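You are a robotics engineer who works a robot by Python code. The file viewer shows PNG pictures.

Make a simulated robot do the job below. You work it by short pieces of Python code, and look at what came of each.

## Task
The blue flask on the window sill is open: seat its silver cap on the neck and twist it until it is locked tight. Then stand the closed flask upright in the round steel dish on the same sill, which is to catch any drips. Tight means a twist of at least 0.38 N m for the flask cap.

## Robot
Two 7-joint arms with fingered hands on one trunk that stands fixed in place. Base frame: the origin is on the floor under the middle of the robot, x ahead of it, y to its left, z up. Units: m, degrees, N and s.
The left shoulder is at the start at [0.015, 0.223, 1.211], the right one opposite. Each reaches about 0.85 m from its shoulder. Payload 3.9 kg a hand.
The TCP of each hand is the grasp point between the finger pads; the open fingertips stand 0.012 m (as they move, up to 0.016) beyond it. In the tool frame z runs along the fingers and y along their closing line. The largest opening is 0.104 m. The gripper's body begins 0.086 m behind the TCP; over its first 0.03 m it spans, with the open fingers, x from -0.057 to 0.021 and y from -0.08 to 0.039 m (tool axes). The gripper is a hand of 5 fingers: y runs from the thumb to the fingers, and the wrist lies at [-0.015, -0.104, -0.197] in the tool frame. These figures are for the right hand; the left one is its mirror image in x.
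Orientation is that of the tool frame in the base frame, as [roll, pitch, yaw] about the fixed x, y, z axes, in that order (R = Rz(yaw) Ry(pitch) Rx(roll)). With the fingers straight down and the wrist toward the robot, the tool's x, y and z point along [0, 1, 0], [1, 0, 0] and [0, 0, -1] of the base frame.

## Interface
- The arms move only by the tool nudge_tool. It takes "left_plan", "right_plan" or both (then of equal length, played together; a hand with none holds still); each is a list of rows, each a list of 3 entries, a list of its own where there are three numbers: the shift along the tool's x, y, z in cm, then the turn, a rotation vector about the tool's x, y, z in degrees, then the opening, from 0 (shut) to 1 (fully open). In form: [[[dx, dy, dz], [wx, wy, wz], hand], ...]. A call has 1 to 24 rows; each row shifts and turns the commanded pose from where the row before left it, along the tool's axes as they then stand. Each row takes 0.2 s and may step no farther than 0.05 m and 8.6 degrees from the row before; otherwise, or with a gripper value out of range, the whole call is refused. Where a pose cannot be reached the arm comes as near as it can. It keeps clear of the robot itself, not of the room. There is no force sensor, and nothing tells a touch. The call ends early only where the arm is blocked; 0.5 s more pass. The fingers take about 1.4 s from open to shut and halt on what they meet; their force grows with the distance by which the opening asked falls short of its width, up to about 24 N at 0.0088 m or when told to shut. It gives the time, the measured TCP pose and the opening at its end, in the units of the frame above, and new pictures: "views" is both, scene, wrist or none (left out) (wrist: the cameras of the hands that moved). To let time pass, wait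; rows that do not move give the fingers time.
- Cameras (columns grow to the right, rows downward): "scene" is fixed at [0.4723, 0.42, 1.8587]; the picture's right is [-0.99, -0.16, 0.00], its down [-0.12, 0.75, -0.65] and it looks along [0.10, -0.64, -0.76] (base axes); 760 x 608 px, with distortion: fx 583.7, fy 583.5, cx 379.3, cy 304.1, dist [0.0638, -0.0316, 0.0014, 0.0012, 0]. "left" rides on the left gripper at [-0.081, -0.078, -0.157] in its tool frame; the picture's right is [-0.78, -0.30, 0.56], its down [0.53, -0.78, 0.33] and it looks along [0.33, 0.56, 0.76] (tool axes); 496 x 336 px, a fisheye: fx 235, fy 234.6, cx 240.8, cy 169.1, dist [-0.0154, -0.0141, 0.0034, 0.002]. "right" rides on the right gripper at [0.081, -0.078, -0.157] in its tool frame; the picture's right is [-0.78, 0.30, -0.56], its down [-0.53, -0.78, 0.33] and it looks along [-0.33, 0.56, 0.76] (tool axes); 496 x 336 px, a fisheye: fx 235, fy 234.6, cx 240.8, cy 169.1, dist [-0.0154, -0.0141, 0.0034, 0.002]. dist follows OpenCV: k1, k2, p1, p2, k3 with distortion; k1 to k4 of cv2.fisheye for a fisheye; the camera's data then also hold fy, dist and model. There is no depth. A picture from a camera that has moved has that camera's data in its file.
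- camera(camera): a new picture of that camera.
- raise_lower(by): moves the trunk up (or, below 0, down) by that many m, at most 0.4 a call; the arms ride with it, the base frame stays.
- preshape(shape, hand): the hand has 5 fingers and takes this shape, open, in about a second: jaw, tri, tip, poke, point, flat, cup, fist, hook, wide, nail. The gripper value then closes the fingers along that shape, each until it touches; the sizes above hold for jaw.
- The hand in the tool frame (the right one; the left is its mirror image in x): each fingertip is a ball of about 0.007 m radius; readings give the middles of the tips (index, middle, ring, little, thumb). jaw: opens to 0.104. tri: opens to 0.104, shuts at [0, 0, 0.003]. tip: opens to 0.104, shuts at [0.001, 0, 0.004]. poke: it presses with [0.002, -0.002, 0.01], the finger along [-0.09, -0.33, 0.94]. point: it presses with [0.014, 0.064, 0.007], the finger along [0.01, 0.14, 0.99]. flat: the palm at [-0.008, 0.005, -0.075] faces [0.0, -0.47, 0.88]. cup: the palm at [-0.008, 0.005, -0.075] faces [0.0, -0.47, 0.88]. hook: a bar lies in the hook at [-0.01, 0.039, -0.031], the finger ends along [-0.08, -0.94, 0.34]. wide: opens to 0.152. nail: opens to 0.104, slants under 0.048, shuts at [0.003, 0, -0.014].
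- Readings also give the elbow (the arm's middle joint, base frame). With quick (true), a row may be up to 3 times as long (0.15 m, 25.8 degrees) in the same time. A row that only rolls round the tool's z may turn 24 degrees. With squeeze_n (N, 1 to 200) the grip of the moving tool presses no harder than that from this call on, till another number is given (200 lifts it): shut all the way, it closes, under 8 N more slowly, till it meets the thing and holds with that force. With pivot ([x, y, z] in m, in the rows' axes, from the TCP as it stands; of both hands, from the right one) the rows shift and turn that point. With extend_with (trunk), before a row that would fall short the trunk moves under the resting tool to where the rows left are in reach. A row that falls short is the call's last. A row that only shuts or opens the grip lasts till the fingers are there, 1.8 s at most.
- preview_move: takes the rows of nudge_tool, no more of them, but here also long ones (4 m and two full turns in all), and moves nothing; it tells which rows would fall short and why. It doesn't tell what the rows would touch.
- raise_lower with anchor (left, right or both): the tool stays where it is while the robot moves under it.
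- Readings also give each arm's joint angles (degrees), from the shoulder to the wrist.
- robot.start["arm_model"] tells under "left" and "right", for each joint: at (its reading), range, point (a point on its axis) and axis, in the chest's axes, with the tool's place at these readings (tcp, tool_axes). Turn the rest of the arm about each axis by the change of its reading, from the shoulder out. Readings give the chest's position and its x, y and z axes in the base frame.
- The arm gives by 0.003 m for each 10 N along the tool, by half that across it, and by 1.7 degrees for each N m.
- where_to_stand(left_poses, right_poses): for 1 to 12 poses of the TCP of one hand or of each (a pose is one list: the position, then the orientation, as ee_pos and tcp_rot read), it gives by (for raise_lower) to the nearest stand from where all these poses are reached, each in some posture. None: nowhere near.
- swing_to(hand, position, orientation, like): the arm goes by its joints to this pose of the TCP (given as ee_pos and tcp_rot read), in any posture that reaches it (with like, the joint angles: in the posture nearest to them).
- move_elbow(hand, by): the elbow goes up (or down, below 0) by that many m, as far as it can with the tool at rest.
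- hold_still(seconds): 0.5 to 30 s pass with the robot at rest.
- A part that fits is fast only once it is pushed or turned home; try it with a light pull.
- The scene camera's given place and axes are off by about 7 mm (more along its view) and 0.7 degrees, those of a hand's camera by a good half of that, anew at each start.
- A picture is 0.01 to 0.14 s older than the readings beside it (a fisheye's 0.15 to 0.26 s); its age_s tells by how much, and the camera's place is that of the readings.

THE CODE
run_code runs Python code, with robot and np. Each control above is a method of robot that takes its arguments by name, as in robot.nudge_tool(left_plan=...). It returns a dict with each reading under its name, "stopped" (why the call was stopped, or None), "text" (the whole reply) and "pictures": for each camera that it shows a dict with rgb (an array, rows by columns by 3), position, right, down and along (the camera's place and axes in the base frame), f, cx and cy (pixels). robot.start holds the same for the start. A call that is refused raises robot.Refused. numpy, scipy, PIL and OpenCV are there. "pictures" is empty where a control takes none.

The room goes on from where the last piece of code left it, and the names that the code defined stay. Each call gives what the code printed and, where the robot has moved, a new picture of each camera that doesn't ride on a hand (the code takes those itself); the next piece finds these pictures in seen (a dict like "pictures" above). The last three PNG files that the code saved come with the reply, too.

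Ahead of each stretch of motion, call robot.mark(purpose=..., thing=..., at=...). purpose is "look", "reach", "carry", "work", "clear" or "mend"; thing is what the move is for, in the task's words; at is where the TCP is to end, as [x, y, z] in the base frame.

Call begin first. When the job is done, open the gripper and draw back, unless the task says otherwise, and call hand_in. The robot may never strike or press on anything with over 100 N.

Request:
begin()

```text
The code runs in /workdir/runs/start0.
clock: 0.0
left_ee_pos: [0.5373, 0.0644, 1.299]
left_tcp_rot: [-179.9, 0.0, 90.0]
left_width: 0.1035
left_shape: jaw
left_fingertips: [[-0.006, 0.0583, 0.0026], [0.0104, 0.0589, 0.0044], [0.0277, 0.0602, -0.0006], [0.0425, 0.056, -0.0187], [-0.0003, -0.0591, 0.0025]]
left_joint angles: [118.4, 19.6, -78.0, 75.2, 79.0, -96.0, 54.2]
left_elbow: [0.293, 0.3137, 1.3611]
right_ee_pos: [0.4272, -0.3318, 1.3107]
right_tcp_rot: [-179.9, 0.0, 89.9]
right_width: 0.1039
right_shape: jaw
right_fingertips: [[0.0062, 0.058, 0.0024], [-0.0108, 0.0591, 0.004], [-0.0281, 0.0586, 0.0002], [-0.0429, 0.0567, -0.0185], [0.0, -0.0594, 0.0024]]
right_joint angles: [107.7, 57.4, -52.1, 97.8, -98.5, 111.7, -144.9]
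right_elbow: [0.1943, -0.4924, 1.2792]
trunk travel left (down, up): [-0.325, 0.066]
chest position: [-0.0233, -0.0018, 1.2101]
chest axes: [[0.9998, -0.0002, -0.0187], [0.0002, 1.0, 0.0013], [0.0187, -0.0013, 0.9998]]
at 0 s; pictures: scene
```

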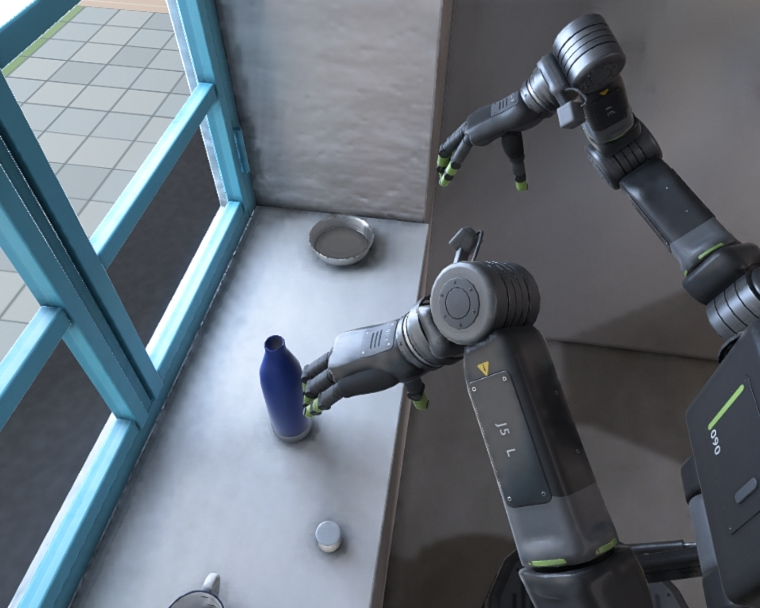

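```python
import json
from PIL import Image
print(robot.start.keys())
print(json.dumps(robot.start['arm_model'],default=lambda o:np.asarray(o).tolist()))
P0={}
for c in ['scene','left','right']:
    r=robot.camera(camera=c)
    p=r['pictures'][c]; P0[c]=p
    print(c,{k:v for k,v in p.items() if k!='rgb'})
    im=Image.fromarray(p['rgb']); im=im.resize((im.width*2,im.height*2),Image.LANCZOS); im.save(c+'0.png')
print(r['text'])
```

```text
dict_keys(['stopped', 'text', 'clock', 'left_ee_pos', 'left_tcp_rot', 'left_width', 'left_shape', 'left_fingertips', 'left_joint angles', 'left_elbow', 'right_ee_pos', 'right_tcp_rot', 'right_width', 'right_shape', 'right_fingertips', 'right_joint angles', 'right_elbow', 'trunk travel left (down, up)', 'chest position', 'chest axes', 'pictures', 'arm_model'])
{"left": {"at": [118.41, 19.56, -78.04, 75.2, 78.99, -96.0, 54.21], "range": [[-66.0, 170.0], [-23.0, 147.0], [-147.0, 147.0], [2.0, 144.0], [-164.0, 164.0], [-115.0, 115.0], [-172.0, 172.0]], "point": [[0.0384, 0.1551, 0.0004], [0.0384, 0.2246, 0.0003], [0.1198, 0.2575, 0.0444], [0.3135, 0.316, 0.1542], [0.3667, 0.2493, 0.204], [0.4478, 0.0837, 0.2951], [0.4817, 0.0836, 0.2518]], "axis": [[0.0, -1.0, 0.0013], [-0.4769, 0.0011, 0.879], [-0.8282, -0.3354, -0.4489], [0.5275, -0.1964, -0.8265], [-0.3943, 0.8052, -0.443], [-0.6379, -0.5868, -0.4987], [-0.6167, 0.0013, 0.7872]], "slides": [false, false, false, false, false, false, false], "tcp": [0.5559, 0.0683, 0.0999], "tool_axes": [[-0.001, 1.0, -0.0025], [0.9998, 0.0011, 0.0187], [0.0187, -0.0025, -0.9998]]}, "right": {"at": [107.74, 57.44, -52.05, 97.78, -98.52, 111.69, -144.9], "range": [[-66.0, 170.0], [-23.0, 147.0], [-147.0, 147.0], [2.0, 144.0], [-164.0, 164.0], [-115.0, 115.0], [-172.0, 172.0]], "point": [[0.0384, -0.152, 0.0008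], [0.0384, -0.2215, 0.0009], [0.0887, -0.3043, 0.0172], [0.2151, -0.489, 0.071], [0.2624, -0.4528, 0.1498], [0.3387, -0.3426, 0.3058], [0.3726, -0.3427, 0.2625]], "axis": [[0.0, -1.0, 0.0013], [0.306, -0.0012, -0.952], [0.5124, -0.8426, 0.1658], [-0.7348, -0.3302, 0.5925], [0.371, 0.5356, 0.7586], [-0.4528, 0.8176, -0.3557], [0.6162, -0.0015, -0.7876]], "slides": [false, false, false, false, false, false, false], "tcp": [0.4467, -0.328, 0.1104], "tool_axes": [[0.0002, 1.0, -0.0018], [0.9998, -0.0001, 0.0181], [0.0181, -0.0018, -0.9998]]}}
scene {'position': array([0.4723, 0.42  , 1.8587]), 'right': array([-0.9875, -0.1576,  0.    ]), 'down': array([-0.1203,  0.7542, -0.6456]), 'along': array([ 0.1017, -0.6375, -0.7637]), 'f': 583.7, 'cx': 379.3, 'cy': 304.1, 'fy': 583.5, 'dist': array([ 0.0638, -0.0316,  0.0014,  0.0012,  0.    ]), 'model': 'radial', 'age_s': 0.126}
left {'position': array([ 0.4585, -0.0159,  1.4563]), 'right': array([-0.2962, -0.7764, -0.5562]), 'down': array([-0.777 ,  0.5346, -0.3323]), 'along': array([ 0.5554,  0.3337, -0.7618]), 'f': 235.0, 'cx': 240.8, 'cy': 169.1, 'fy': 234.6, 'dist': array([-0.0154, -0.0141,  0.0034,  0.002 ]), 'model': 'fisheye', 'age_s': 0.194}
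right {'position': array([ 0.3479, -0.2507,  1.4671]), 'right': array([ 0.2975, -0.7771,  0.5545]), 'down': array([-0.7768, -0.5348, -0.3326]), 'along': array([ 0.5551, -0.3318, -0.7628]), 'f': 235.0, 'cx': 240.8, 'cy': 169.1, 'fy': 234.6, 'dist': array([-0.0154, -0.0141,  0.0034,  0.002 ]), 'model': 'fisheye', 'age_s': 0.239}
taken
at 0 s; pictures: scene0.png, left0.png, right0.png
```

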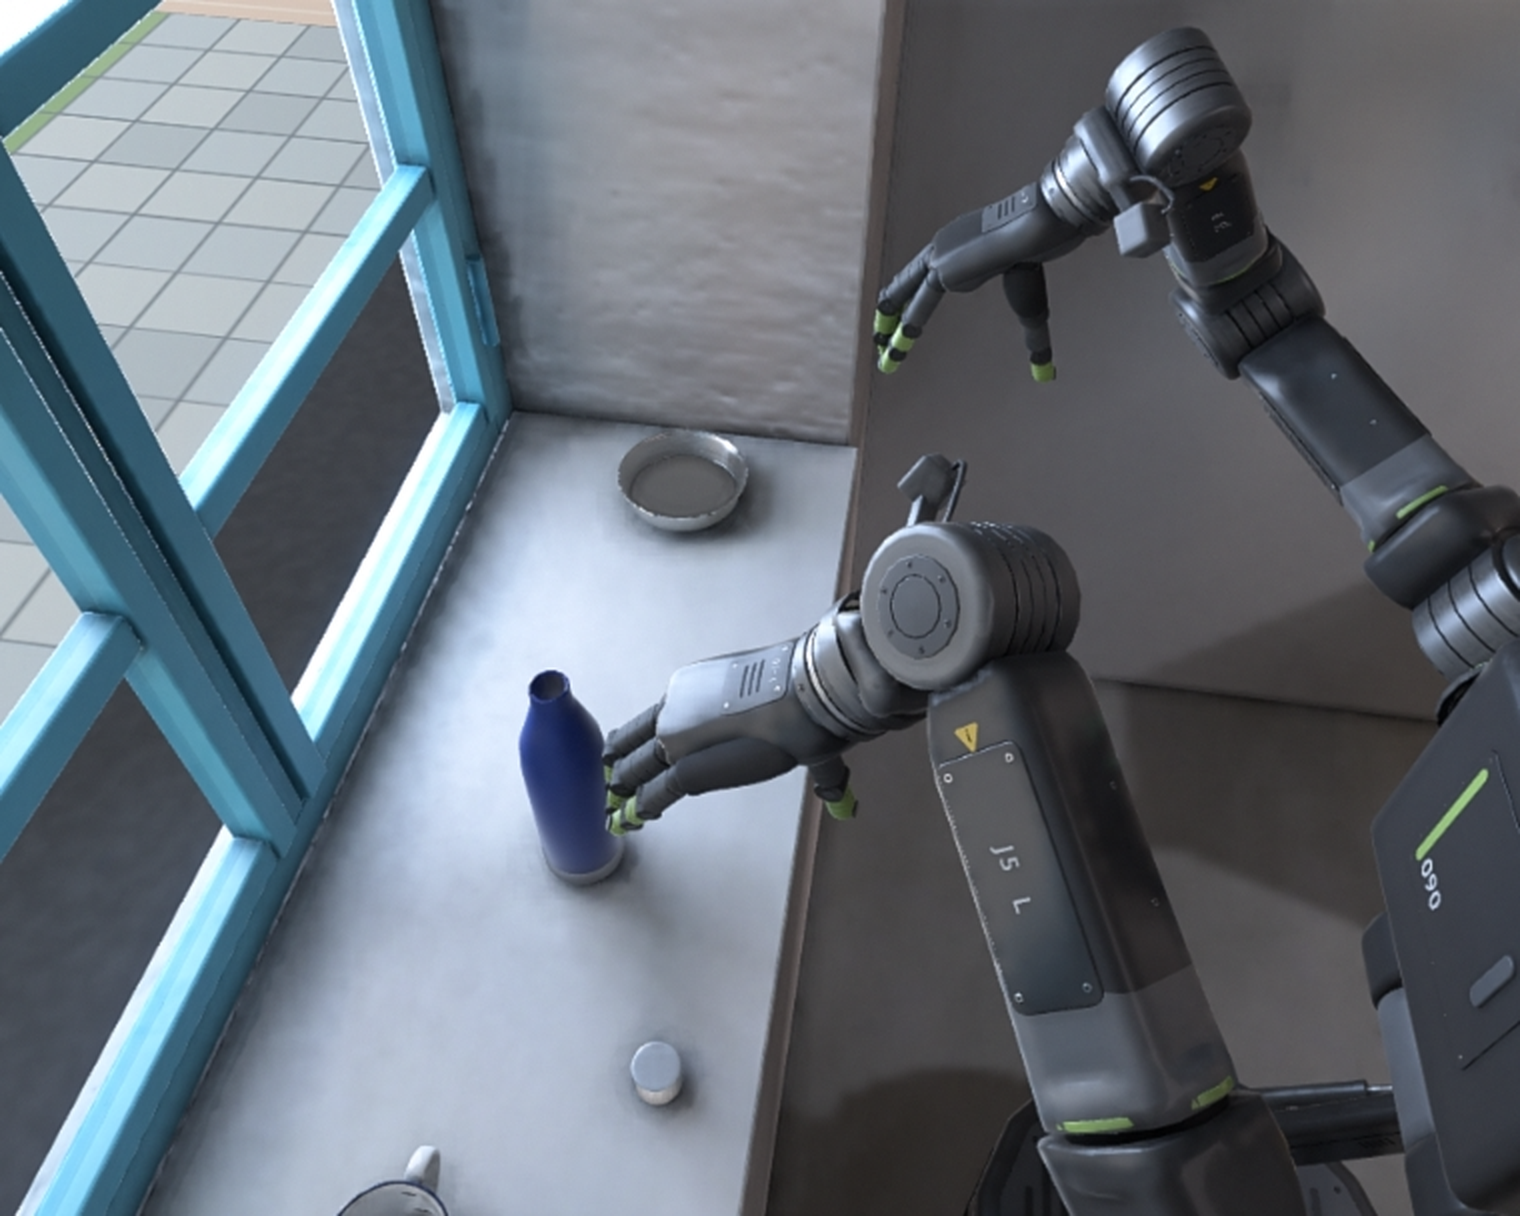

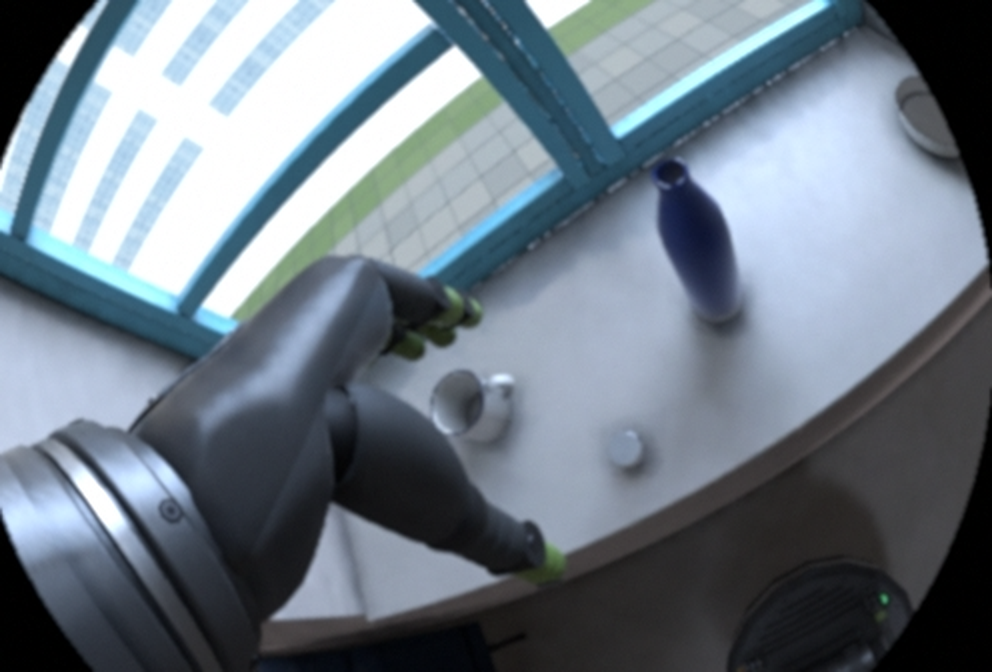

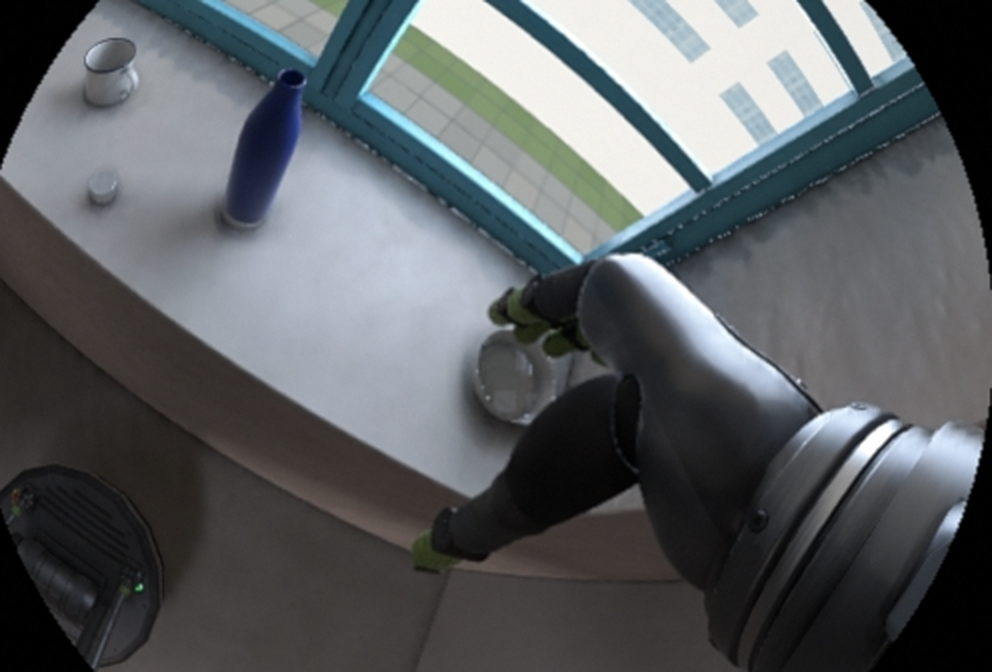

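```python
import cv2
from scipy.spatial.transform import Rotation as Rot
from scipy.optimize import least_squares
def Km(p): return np.array([[p['f'],0,p['cx']],[0,p['fy'],p['cy']],[0,0,1.]])
def Rc(p): return np.array([p['right'],p['down'],p['along']]).T
def ray(p,u,v):
    pt=np.array([[[u,v]]],float)
    if p['model']=='fisheye': n=cv2.fisheye.undistortPoints(pt,Km(p),np.array(p['dist'],float))[0,0]
    else: n=cv2.undistortPoints(pt,Km(p),np.array(p['dist'],float))[0,0]
    d=Rc(p)@np.array([n[0],n[1],1.]); return np.array(p['position']),d/np.linalg.norm(d)
def proj(p,X):
    X=np.atleast_2d(np.array(X,float)); c=(X-p['position'])@Rc(p)
    if p['model']=='fisheye':
        r=np.hypot(c[:,0],c[:,1]); th=np.arctan2(r,c[:,2]); k=p['dist']
        td=th*(1+k[0]*th**2+k[1]*th**4+k[2]*th**6+k[3]*th**8)
        return np.c_[p['f']*td*c[:,0]/r+p['cx'],p['fy']*td*c[:,1]/r+p['cy']]
    return cv2.projectPoints(c,np.zeros(3),np.zeros(3),Km(p),np.array(p['dist'],float))[0][:,0]
def tri(obs):
    A=np.zeros((3,3));b=np.zeros(3);rs=[ray(p,u,v) for p,u,v in obs]
    for o,d in rs:
        M=np.eye(3)-np.outer(d,d);A+=M;b+=M@o
    X=np.linalg.solve(A,b)
    return X,[round(float(np.linalg.norm(np.cross(X-o,d))),4) for o,d in rs]
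def onz(p,u,v,z):
    o,d=ray(p,u,v); return o+d*(z-o[2])/d[2]
from PIL import ImageDraw
def crop(p,box,s=8,name=None,pts=None,grid=10,gain=1.0,gamma=1.0):
    a=p['rgb'].astype(float)/255
    a=np.clip((a*gain)**gamma,0,1)
    im=Image.fromarray((a*255).astype(np.uint8)).crop(box); im=im.resize((im.width*s,im.height*s),Image.BICUBIC)
    d=ImageDraw.Draw(im)
    if grid:
        for x in range((box[0]//grid+1)*grid,box[2],grid):
            X=(x-box[0]+.5)*s; d.line([(X,0),(X,8)],fill='yellow'); d.text((X+2,8),str(x),fill='yellow')
        for y in range((box[1]//grid+1)*grid,box[3],grid):
            Y=(y-box[1]+.5)*s; d.line([(0,Y),(8,Y)],fill='yellow'); d.text((10,Y-4),str(y),fill='yellow')
    if pts is not None:
        for u,v in pts:
            X=(u-box[0]+.5)*s;Y=(v-box[1]+.5)*s; d.ellipse([X-1.2,Y-1.2,X+1.2,Y+1.2],fill='red')
    if name: im.save(name)
    return im
def hcat(ims,name):
    W=sum(i.width for i in ims);H=max(i.height for i in ims);o=Image.new('RGB',(W,H));x=0
    for i in ims:o.paste(i,(x,0));x+=i.width
    o.save(name)
S,L,R_=P0['scene'],P0['left'],P0['right']
hcat([crop(S,(245,325,325,455),7),crop(L,(315,70,385,170),7),crop(R_,(100,25,165,125),7)],'a.png')
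hcat([crop(S,(305,510,355,565),10),crop(L,(290,205,335,245),10),crop(R_,(30,75,75,115),10)],'b.png')
hcat([crop(S,(298,205,388,275),8),crop(R_,(225,155,290,225),8)],'c.png')
print('neck',tri([(S,274.5,343),(L,335.5,86.5),(R_,145.5,38.5)]))
print('cap',tri([(S,328,532),(L,312,223),(R_,51,91)]))
```

```text
neck (array([ 0.71738677, -0.08809154,  1.14063943]), [0.0088, 0.0082, 0.0043])
cap (array([0.60523886, 0.10578603, 0.91203694]), [0.0036, 0.0067, 0.0045])
at 0 s; pictures: a.png, b.png, c.png
```

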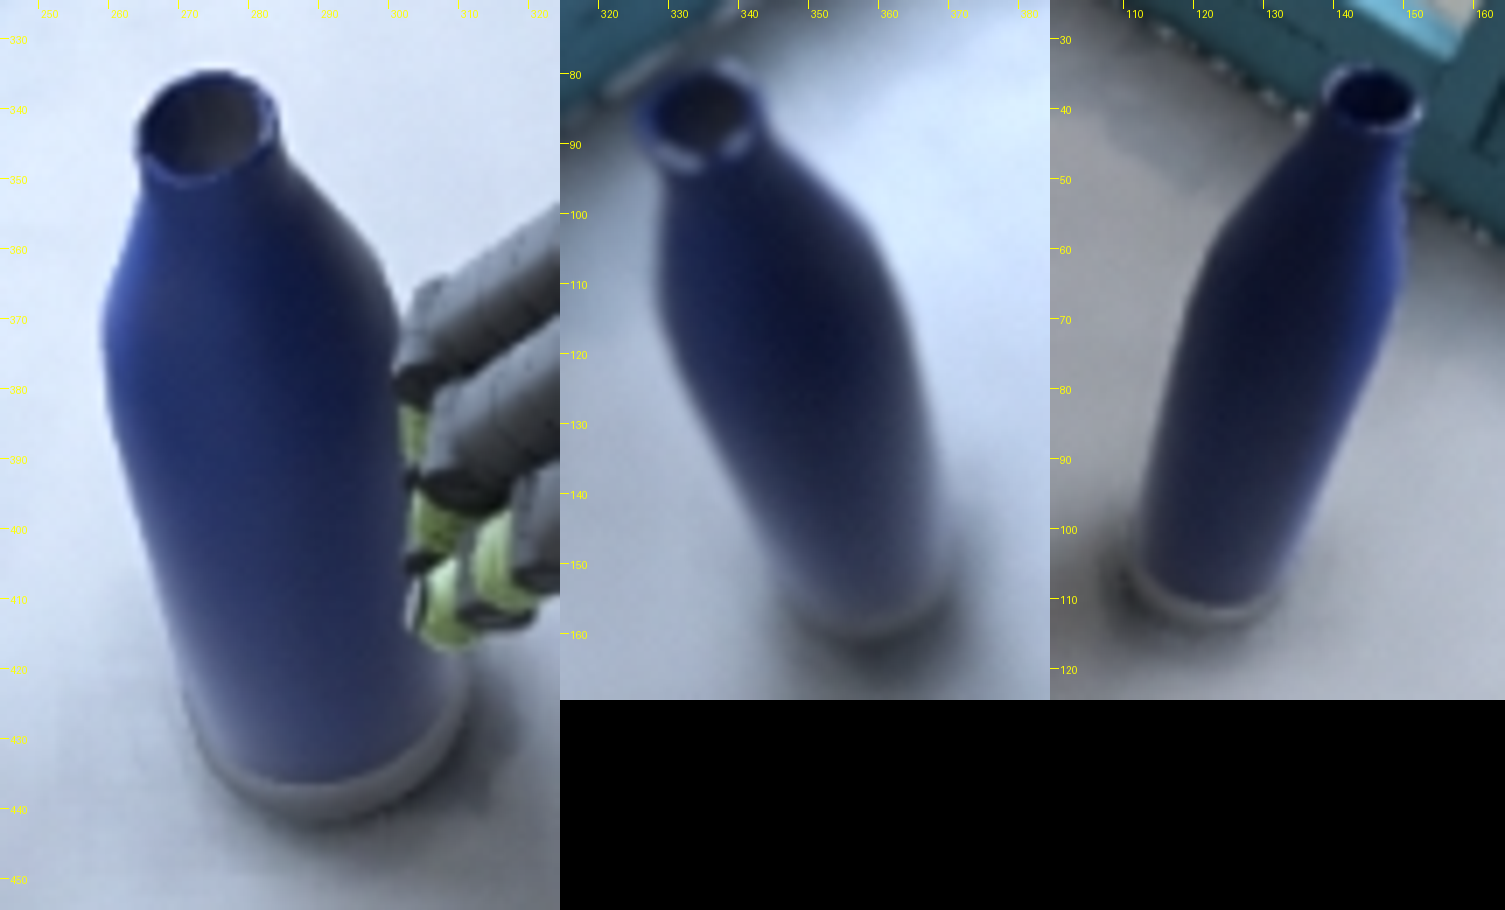

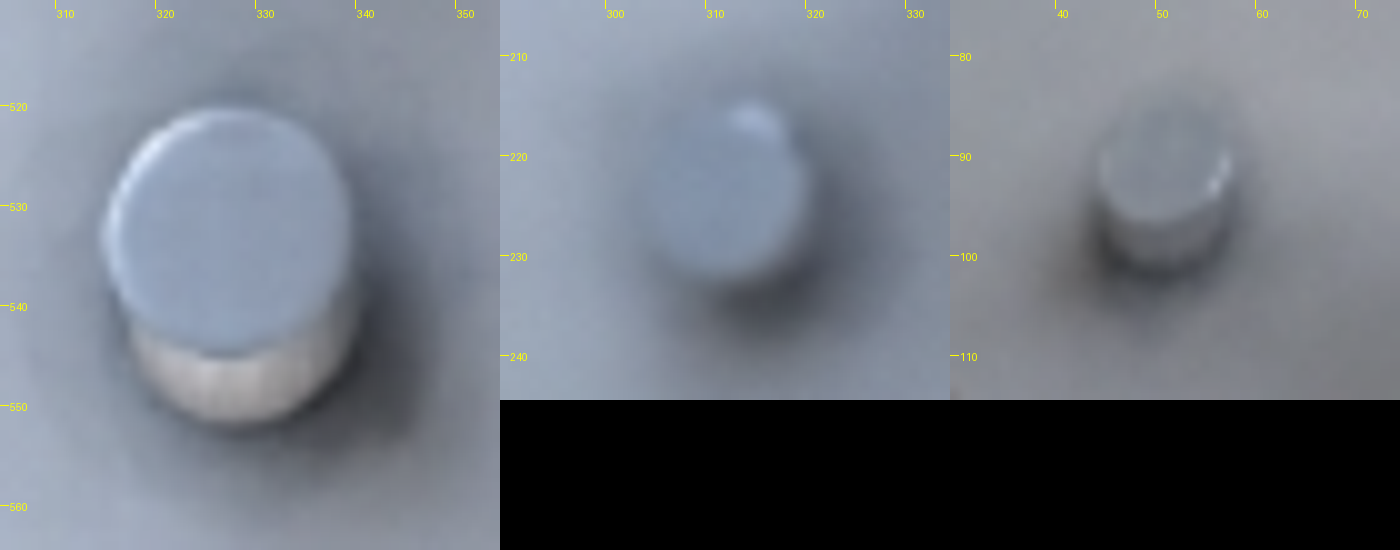

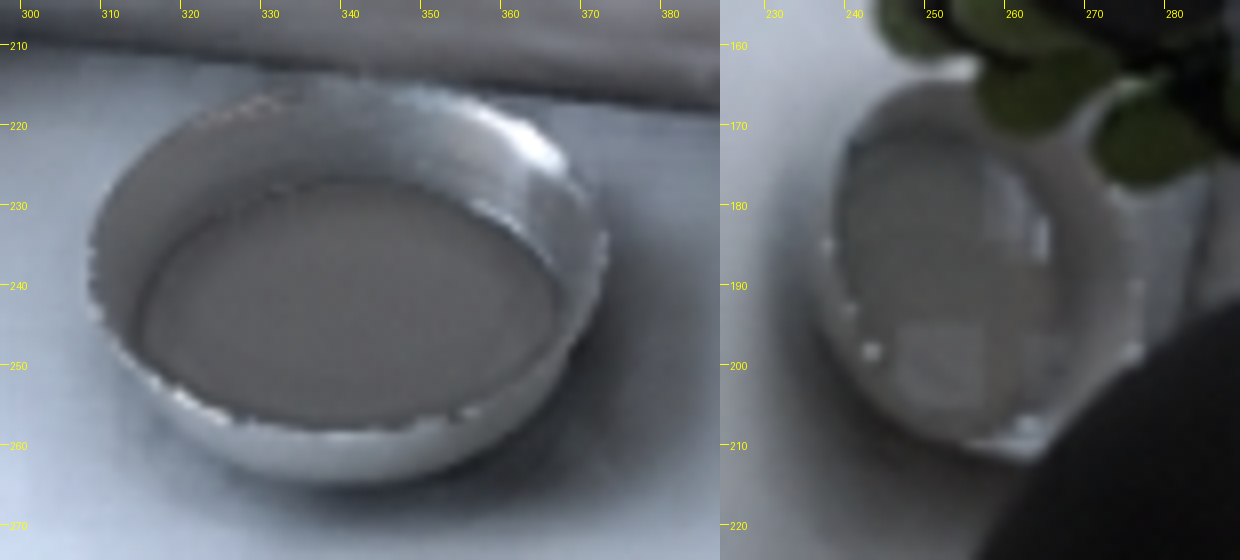

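```python
def Rm(rpy): return Rot.from_euler('xyz',rpy,degrees=True).as_matrix()
st=robot.start
def tips(st,h): return np.array(st[h+'_ee_pos'])+np.array(st[h+'_fingertips'])@Rm(st[h+'_tcp_rot']).T
tl,tr=tips(st,'left'),tips(st,'right')
hcat([crop(S,(295,360,345,425),10,pts=proj(S,tl)),crop(S,(400,375,440,420),10,pts=proj(S,tl)),crop(S,(428,140,468,195),10,pts=proj(S,tr)),crop(S,(505,165,540,200),10,pts=proj(S,tr))],'a.png')
hcat([crop(L,(185,130,300,305),5,pts=proj(L,tl),gamma=.7),crop(R_,(195,130,310,305),5,pts=proj(R_,tr),gamma=.6)],'b.png')
print(proj(S,tl),proj(S,tr),proj(L,tl),proj(R_,tr))
z=0.885
for n,(u,v) in dict(edge1=(428,224),edge2=(370,606),corner=(256,206),win2=(70,606),dish=(341,245),base=(291,426),mug=(197,610)).items(): print(n,onz(S,u,v,z))
```

```text
[[323.02445375 369.74639491]
 [319.4405233  382.53293354]
 [314.43554356 393.06459519]
 [313.6385982  396.42431612]
 [424.09418141 387.6096869 ]] [[447.77916093 167.99017573]
 [447.93146632 162.10381364]
 [449.43582149 153.43600213]
 [452.59647391 137.69365356]
 [525.92718351 172.6158495 ]] [[231.00934461 154.7732328 ]
 [219.19704675 164.28878656]
 [202.96422323 170.93758568]
 [180.57246224 176.31187926]
 [269.06284474 277.93386327]] [[252.42499279 154.67593887]
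 [264.90876038 164.11382945]
 [279.92225964 172.59160248]
 [303.1237217  175.95934174]
 [214.83588451 278.33427599]]
edge1 [ 0.52414932 -0.66742339  0.885     ]
edge2 [0.52245155 0.19616254 0.885     ]
corner [ 0.96225727 -0.66552035  0.885     ]
win2 [0.96598928 0.26292241 0.885     ]
dish [ 0.7214151  -0.56095153  0.885     ]
base [ 0.71683852 -0.07548224  0.885     ]
mug [0.77705109 0.24070808 0.885     ]
at 0 s; pictures: a.png, b.png
```

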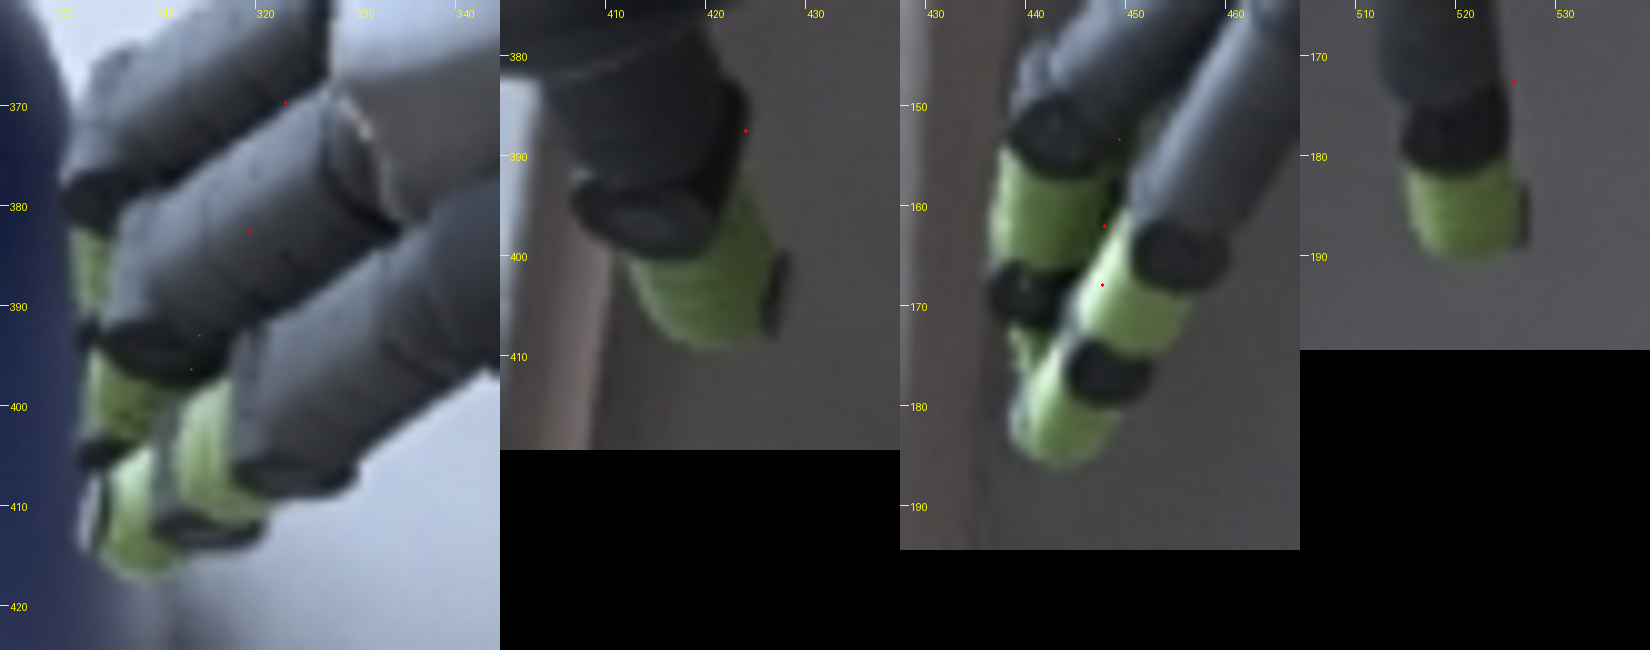

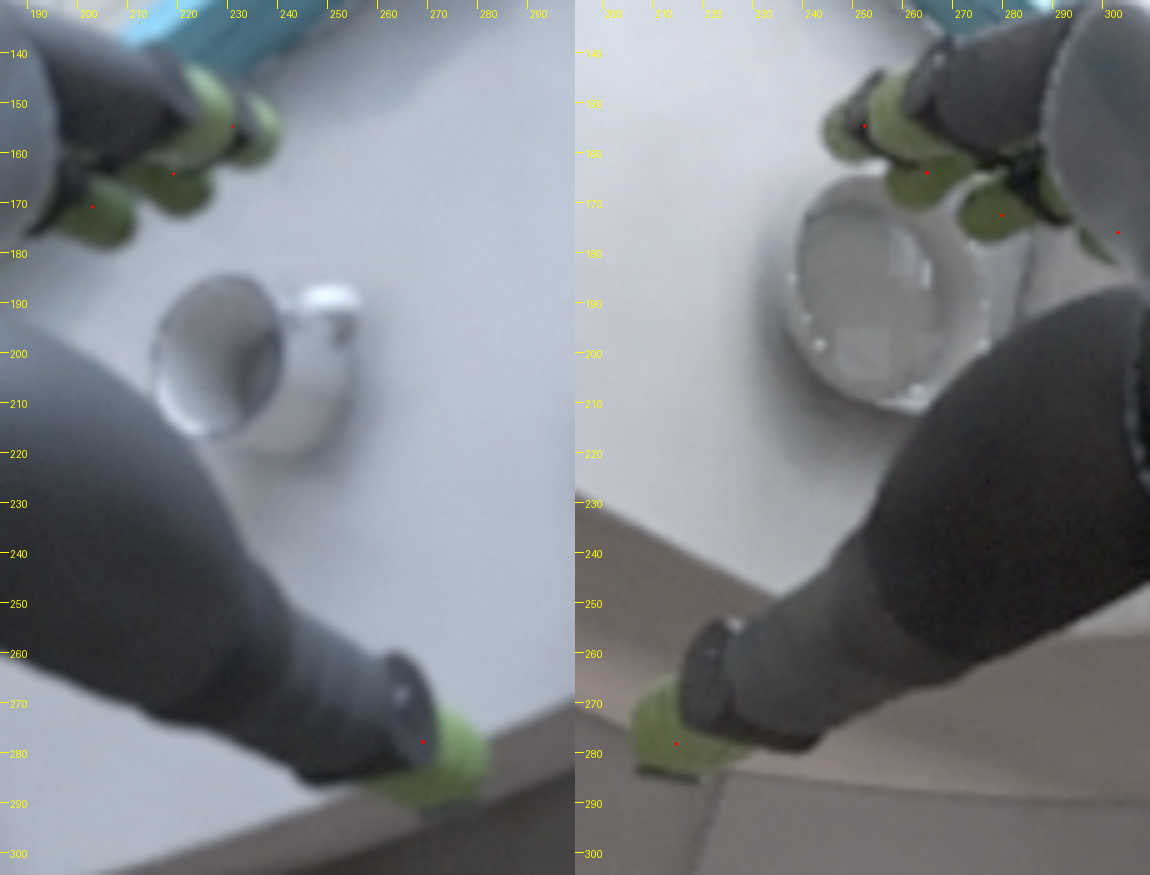

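```python
hcat([crop(S,(90,330,200,460),6),crop(L,(255,45,335,115),9)],'a.png')
hcat([crop(R_,(130,0,210,75),9),crop(R_,(30,10,80,60),9)],'b.png')
hcat([crop(S,(180,70,280,230),5),crop(R_,(255,70,365,150),6),crop(L,(395,0,490,90),5)],'c.png')
```

```text
at 0 s; pictures: a.png, b.png, c.png
```

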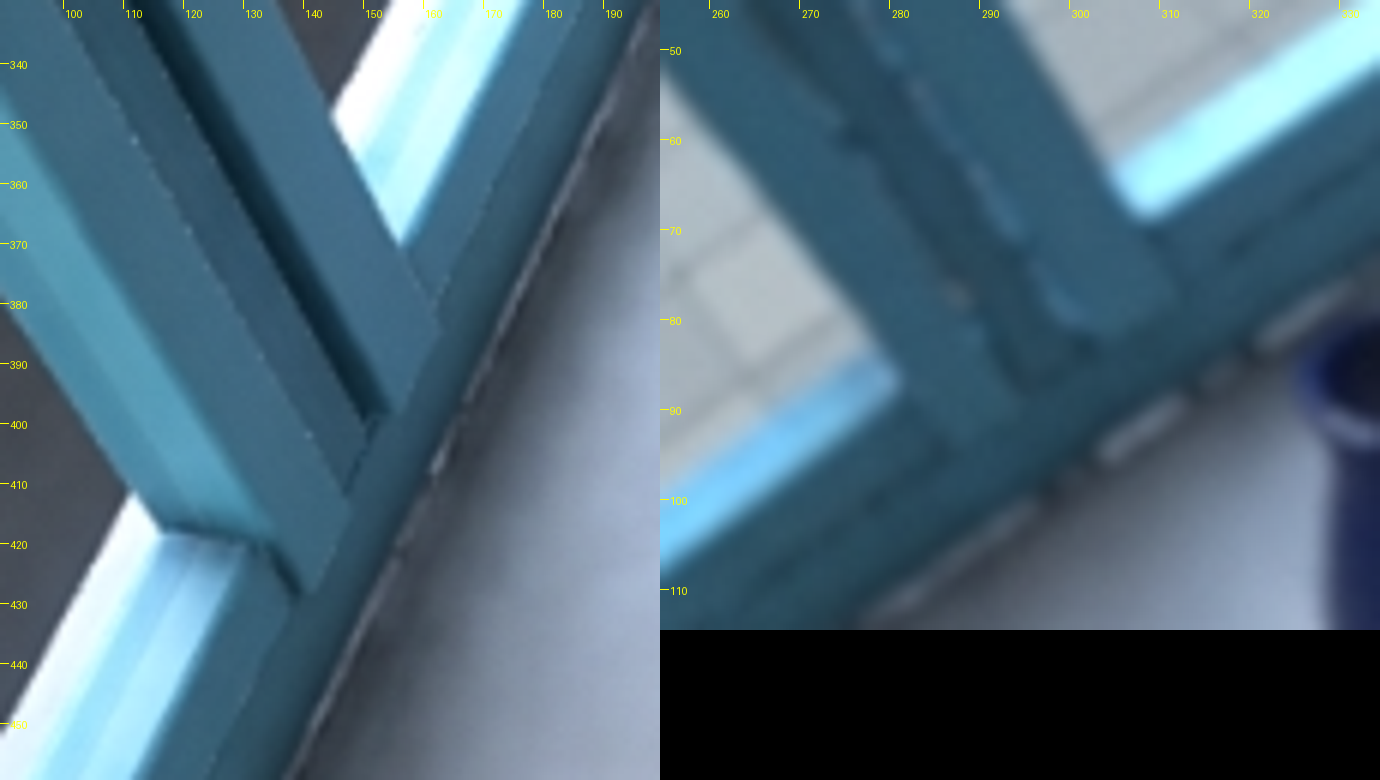

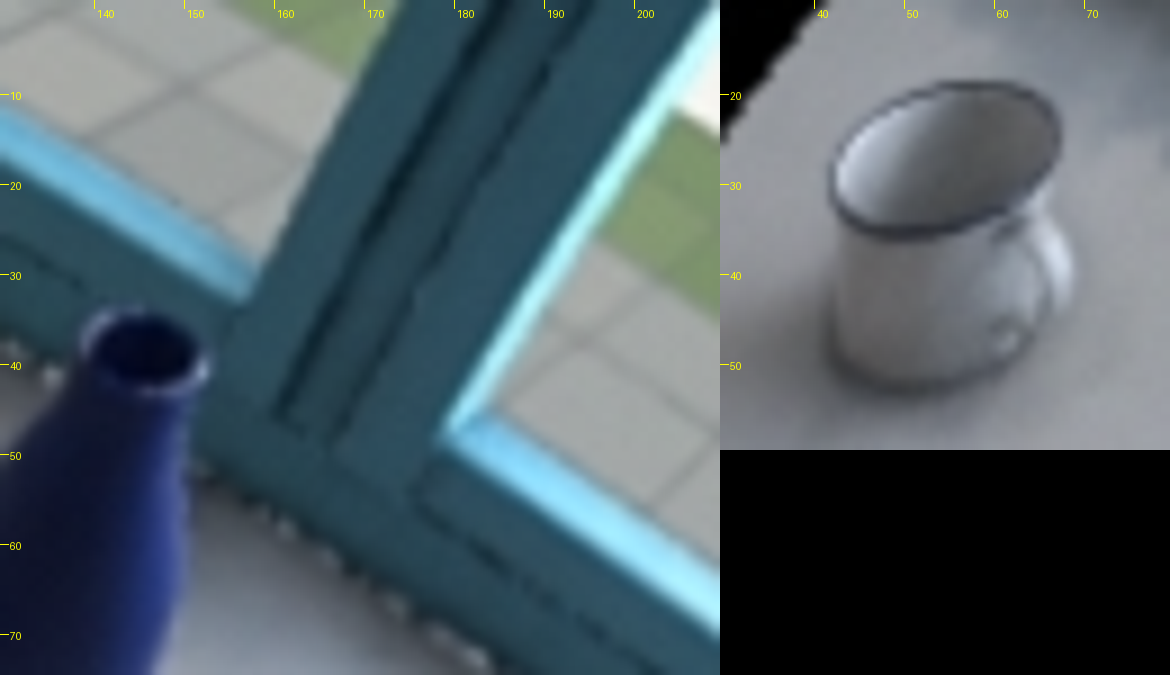

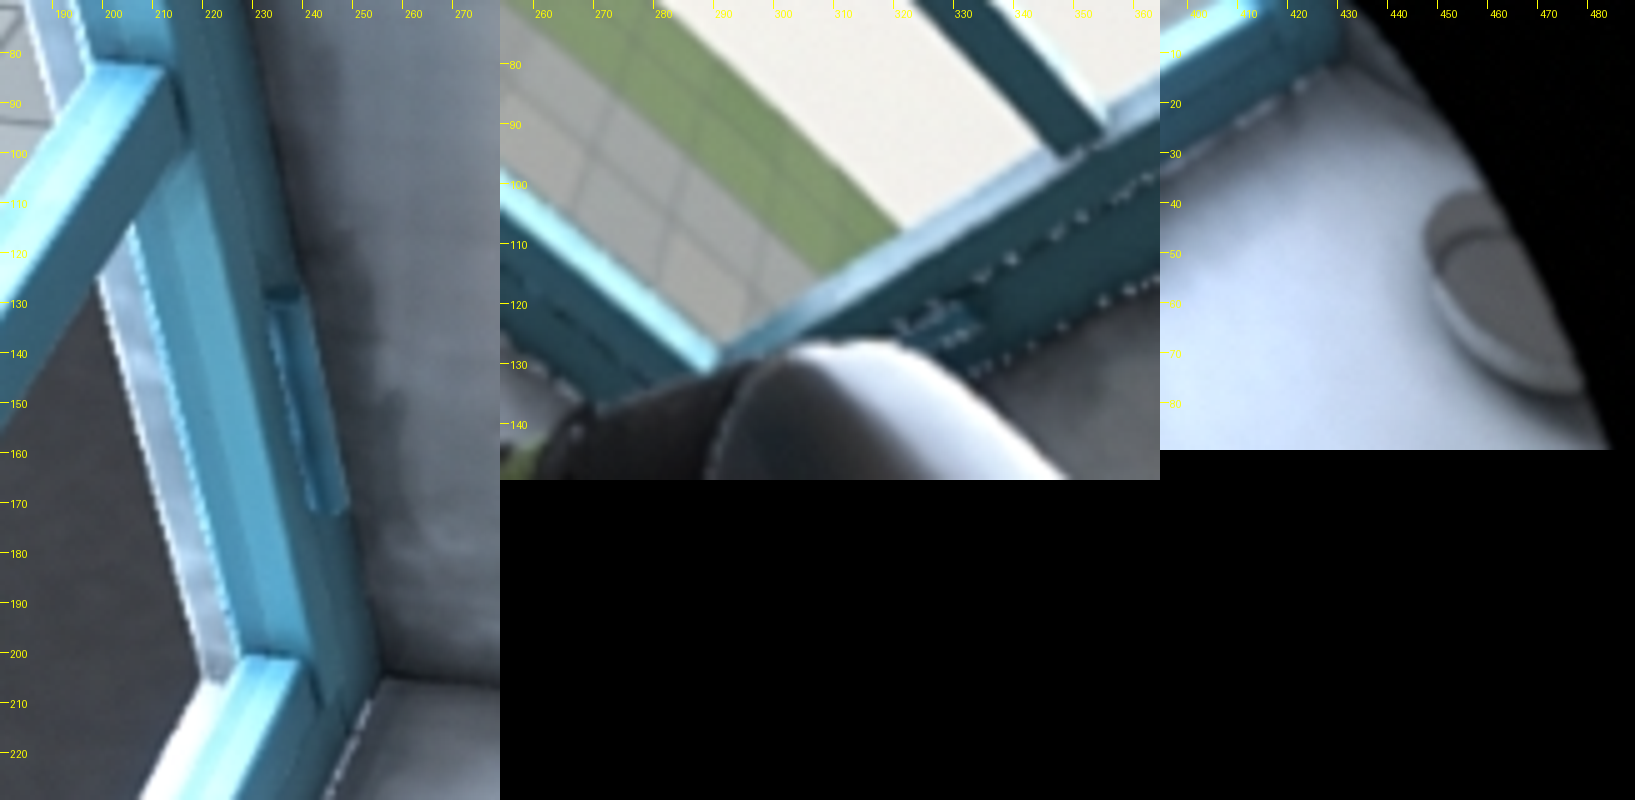

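```python
CAL={'scene':np.zeros(6),'left':np.zeros(6),'right':np.zeros(6)}
S['name']='scene';L['name']='left';R_['name']='right'
def cor(p,cal=None):
    c=(cal or CAL)[p['name']]; q=dict(p); R0=Rc(p)
    U,_,Vt=np.linalg.svd(R0);R0=U@Vt
    R1=R0@Rot.from_rotvec(np.radians(c[3:])).as_matrix()
    q['position']=np.array(p['position'])+R0@c[:3]/1000
    q['right'],q['down'],q['along']=R1.T
    return q
KNOWN=[(S,tr[4],(521,185.5),1.5),(S,tr[0],(443.5,181),1.5),(S,tl[4],(420.3,402),1.5),(S,tl[3],(309,411),2),
 (L,tl[4],(271,280),2.5),(L,tl[2],(204.5,172),1.5),(L,tl[1],(220.5,165.5),1.5),(L,tl[0],(233,155.5),1.5),
 (R_,tr[0],(251,155),1.5),(R_,tr[1],(263.5,164.5),1.5),(R_,tr[2],(278,171.5),1.5),(R_,tr[4],(215,275),2.5)]
PTS={'neck':[(S,274.3,343,.5),(L,334.7,86,.5),(R_,145.6,38.5,.5)],
'cap':[(S,327.3,532.7,.5),(L,312,223.5,.7),(R_,51,91,.7)],
'dish':[(S,341,236.7,1),(R_,257,188,1.2)],
'W1':[(S,156.3,371,.7),(L,308.5,69,.7),(R_,178.5,48,.7)],
'W2':[(S,130.5,420,.7),(L,281.5,87,.7),(R_,156.5,33.5,.7)],
'W3':[(S,239.5,201.5,.7),(R_,290,132,1)],
'corner':[(S,256,205,1),(L,431,12,1.5)],
'mug':[(L,228,200.5,.7),(R_,54.5,27,.7)],
'bar':[(S,212,82.5,.7),(R_,355.5,91.5,1)]}
def bundle(extra=None,verbose=True):
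    names=list(PTS); cams=['scene','left','right']
    X0=[tri([(cor(p),u,v) for p,u,v,s in PTS[n]])[0] for n in names]
    def unpack(x): return {c:x[6*i:6*i+6] for i,c in enumerate(cams)},{n:x[18+3*i:21+3*i] for i,n in enumerate(names)}
    def f(x):
        cal,X=unpack(x); r=[]
        r+=list(cal['scene']/[7,7,10,.7,.7,.7])
        for c in cams[1:]: r+=list(cal[c]/[3,3,4,.4,.4,.4])
        for p,Y,uv,s in KNOWN: r+=list((proj(cor(p,cal),Y)[0]-uv)/s)
        for n in names:
            for p,u,v,s in PTS[n]: r+=list((proj(cor(p,cal),X[n])[0]-(u,v))/s)
        r+=[(X['W1'][2]-X['W2'][2])/.001,(X['W1'][2]-X['W3'][2])/.001]
        if extra: r+=list(extra(cal,X))
        return np.array(r)
    x0=np.r_[np.concatenate([CAL[c] for c in cams]),np.concatenate(X0)]
    s=least_squares(f,x0,x_scale=np.r_[[1,1,1,.1,.1,.1]*3,[.001]*3*len(names)],loss='soft_l1',f_scale=2)
    cal,X=unpack(s.x); sd=np.sqrt(np.diag(np.linalg.inv(s.jac.T@s.jac))); sc,sX=unpack(sd)
    CAL.update(cal)
    if verbose:
        print('cost',s.cost,'n',len(s.fun))
        for c in cams: print(c,cal[c].round(2),sc[c].round(2))
        for n in names: print(n,X[n].round(4),(sX[n]*1000).round(1),[ (proj(cor(p),X[n])[0]-(u,v)).round(1).tolist() for p,u,v,s in PTS[n]])
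        print([ (proj(cor(p),Y)[0]-uv).round(1).tolist() for p,Y,uv,s in KNOWN])
    return X
np.set_printoptions(suppress=True,precision=4,linewidth=160)
X=bundle()
```

```text
cost 7.642233832113866 n 88
scene [ -0.11 -11.41  -1.43   0.43   0.37  -0.12] [3.94 4.15 4.61 0.29 0.29 0.23]
left [-0.58 -1.18  1.43 -0.12 -0.25  0.12] [1.29 1.28 1.94 0.27 0.28 0.26]
right [-0.54  0.52 -5.33  0.06  0.38  0.07] [1.3  1.38 2.36 0.28 0.26 0.19]
neck [ 0.7096 -0.0901  1.1554] [2.2 1.5 2.8] [[-0.3, -0.3], [0.2, 0.1], [-0.4, 0.0]]
cap [0.5996 0.0983 0.9329] [2.4 2.1 5.1] [[0.0, 0.0], [-0.1, -0.2], [-0.0, 0.0]]
dish [ 0.7084 -0.5551  0.9473] [ 5.4  8.6 10. ] [[0.2, 0.5], [0.9, -0.4]]
W1 [ 0.9527 -0.1118  0.9905] [5.4 2.6 5.5] [[0.0, 0.6], [0.1, -0.2], [0.6, 0.3]]
W2 [ 0.956  -0.0147  0.9901] [5.4 2.4 5.5] [[0.2, -0.4], [-0.5, 0.5], [0.1, -0.6]]
W3 [ 0.9533 -0.5894  0.9906] [6.1 5.9 5.6] [[-0.1, -0.0], [-0.4, 0.6]]
corner [ 0.9531 -0.6771  0.9083] [14.3 26.  22.9] [[-0.0, 0.0], [0.0, -0.0]]
mug [0.746  0.2618 0.9821] [ 8.8  8.9 12.9] [[0.0, 0.0], [0.0, -0.0]]
bar [ 0.9541 -0.5904  1.2804] [5.7 6.2 4.4] [[-0.0, 0.2], [0.6, -0.1]]
[[0.7, 0.0], [0.5, -0.4], [-0.1, 0.2], [0.7, 0.4], [0.2, -0.4], [-0.2, -0.3], [0.2, -0.5], [-0.5, -0.1], [0.1, -0.3], [-0.2, -0.6], [0.0, 0.7], [-0.1, 0.0]]
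at 0 s; pictures: none, as the robot has not moved
```

```python
def circ(c,r,n=40,ax=(0,0,1)):
    ax=np.array(ax,float);ax/=np.linalg.norm(ax);a=np.cross(ax,[0,1,0]);a/=np.linalg.norm(a);b=np.cross(ax,a)
    t=np.linspace(0,2*np.pi,n,endpoint=False); return np.array(c)+r*(np.outer(np.cos(t),a)+np.outer(np.sin(t),b))
Sc,Lc,Rcc=cor(S),cor(L),cor(R_)
def fitcirc(p,pts,c0,r0,free='z'):
    def f(x):
        if free=='z': c=np.r_[c0[:2],x[0]]; r=x[1]
        else: c=np.r_[x[0],x[2],c0[2]]; r=x[1]
        return [np.linalg.norm(onz(p,u,v,c[2])-c)-r for u,v in pts]
    s=least_squares(f,[c0[2],r0] if free=='z' else [c0[0],r0,c0[1]]); return s.x,np.round(s.fun,4)
print('cap top',fitcirc(Sc,[(314.7,533),(327,520),(339.7,532),(327,545.3),(318.5,524),(336,523.5)],X['cap'],.02,'xy'))
print('cap bottom',fitcirc(Sc,[(317.5,543),(321,549),(328,552),(335,549),(340.3,541)],X['cap']-[0,0,.03],.02,'z'))
print('neck',fitcirc(Sc,[(264,345),(275,334.6),(284.5,341),(272,351.5),(267,337.5),(282,348)],X['neck'],.02,'xy'))
print('base',fitcirc(Sc,[(272,429),(277,437),(290,442),(303,438),(310.5,429)],np.r_[X['neck'][:2],.9],.035,'z'))
print('base R',fitcirc(Rcc,[(110.5,108),(114,112),(122,114),(129,113),(132,109.5)],np.r_[X['neck'][:2],.9],.035,'z'))
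print('base L',fitcirc(Lc,[(347,156),(352,160),(358,161.3),(366,158),(369.5,152)],np.r_[X['neck'][:2],.9],.035,'z'))
for z in (.93,.94): print('dish rim',fitcirc(Sc,[(308.5,238),(320,254.5),(340,259),(356,256),(373.3,235),(362,220),(343,214.5),(325,218.5)],np.r_[X['dish'][:2],z],.07,'xy'))
print('dish floor',fitcirc(Sc,[(314.5,246),(322,233),(341,226.5),(358,230.5),(367.5,242)],np.r_[X['dish'][:2],.908],.06,'xy'))
zs=.905
prof=[(0,.036),(.01,.036),(.08,.036),(.16,.036),(.19,.033),(.21,.025),(.23,.016),(.25,.0155)]
pts=np.vstack([circ(np.r_[X['neck'][:2],zs+h],r) for h,r in prof])
hcat([crop(S,(245,325,325,455),7,pts=proj(Sc,pts)),crop(L,(315,70,385,170),7,pts=proj(Lc,pts)),crop(R_,(100,25,165,125),7,pts=proj(Rcc,pts))],'a.png')
for n,(u,v) in dict(edge1=(428,224),edge2=(370,606),corner=(256,205),win2=(70,606)).items(): print(n,onz(Sc,u,v,zs))
```

```text
cap top (array([0.6   , 0.0194, 0.098 ]), array([ 0.    , -0.    ,  0.0003, -0.0001,  0.0001, -0.0003]))
cap bottom (array([0.9019, 0.0184]), array([-0.0004, -0.0004,  0.0003, -0.0003,  0.0008]))
neck (array([ 0.7091,  0.0158, -0.0898]), array([-0.0004,  0.0001, -0.0003,  0.0002,  0.0002,  0.0001]))
base (array([0.9067, 0.0357]), array([-0.    , -0.0011, -0.0004,  0.0004,  0.0011]))
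base R (array([0.9094, 0.0347]), array([ 0.0028,  0.0014, -0.0022, -0.0002, -0.0018]))
base L (array([0.9067, 0.0347]), array([ 0.001 ,  0.0007,  0.001 , -0.0002, -0.0025]))
dish rim (array([ 0.7141,  0.0757, -0.5765]), array([ 0.0001,  0.0005, -0.0002, -0.0003,  0.0003, -0.0007,  0.0015, -0.0012]))
dish rim (array([ 0.7115,  0.0749, -0.566 ]), array([ 0.0001,  0.0005, -0.0001, -0.0003,  0.0003, -0.0007,  0.0014, -0.0012]))
dish floor (array([ 0.7134,  0.0629, -0.5716]), array([ 0.0002, -0.0006,  0.0006, -0.0003, -0.    ]))
edge1 [ 0.5178 -0.6804  0.905 ]
edge2 [0.5179 0.1825 0.905 ]
corner [ 0.9548 -0.6809  0.905 ]
win2 [0.9558 0.2479 0.905 ]
at 0 s; pictures: a.png
```

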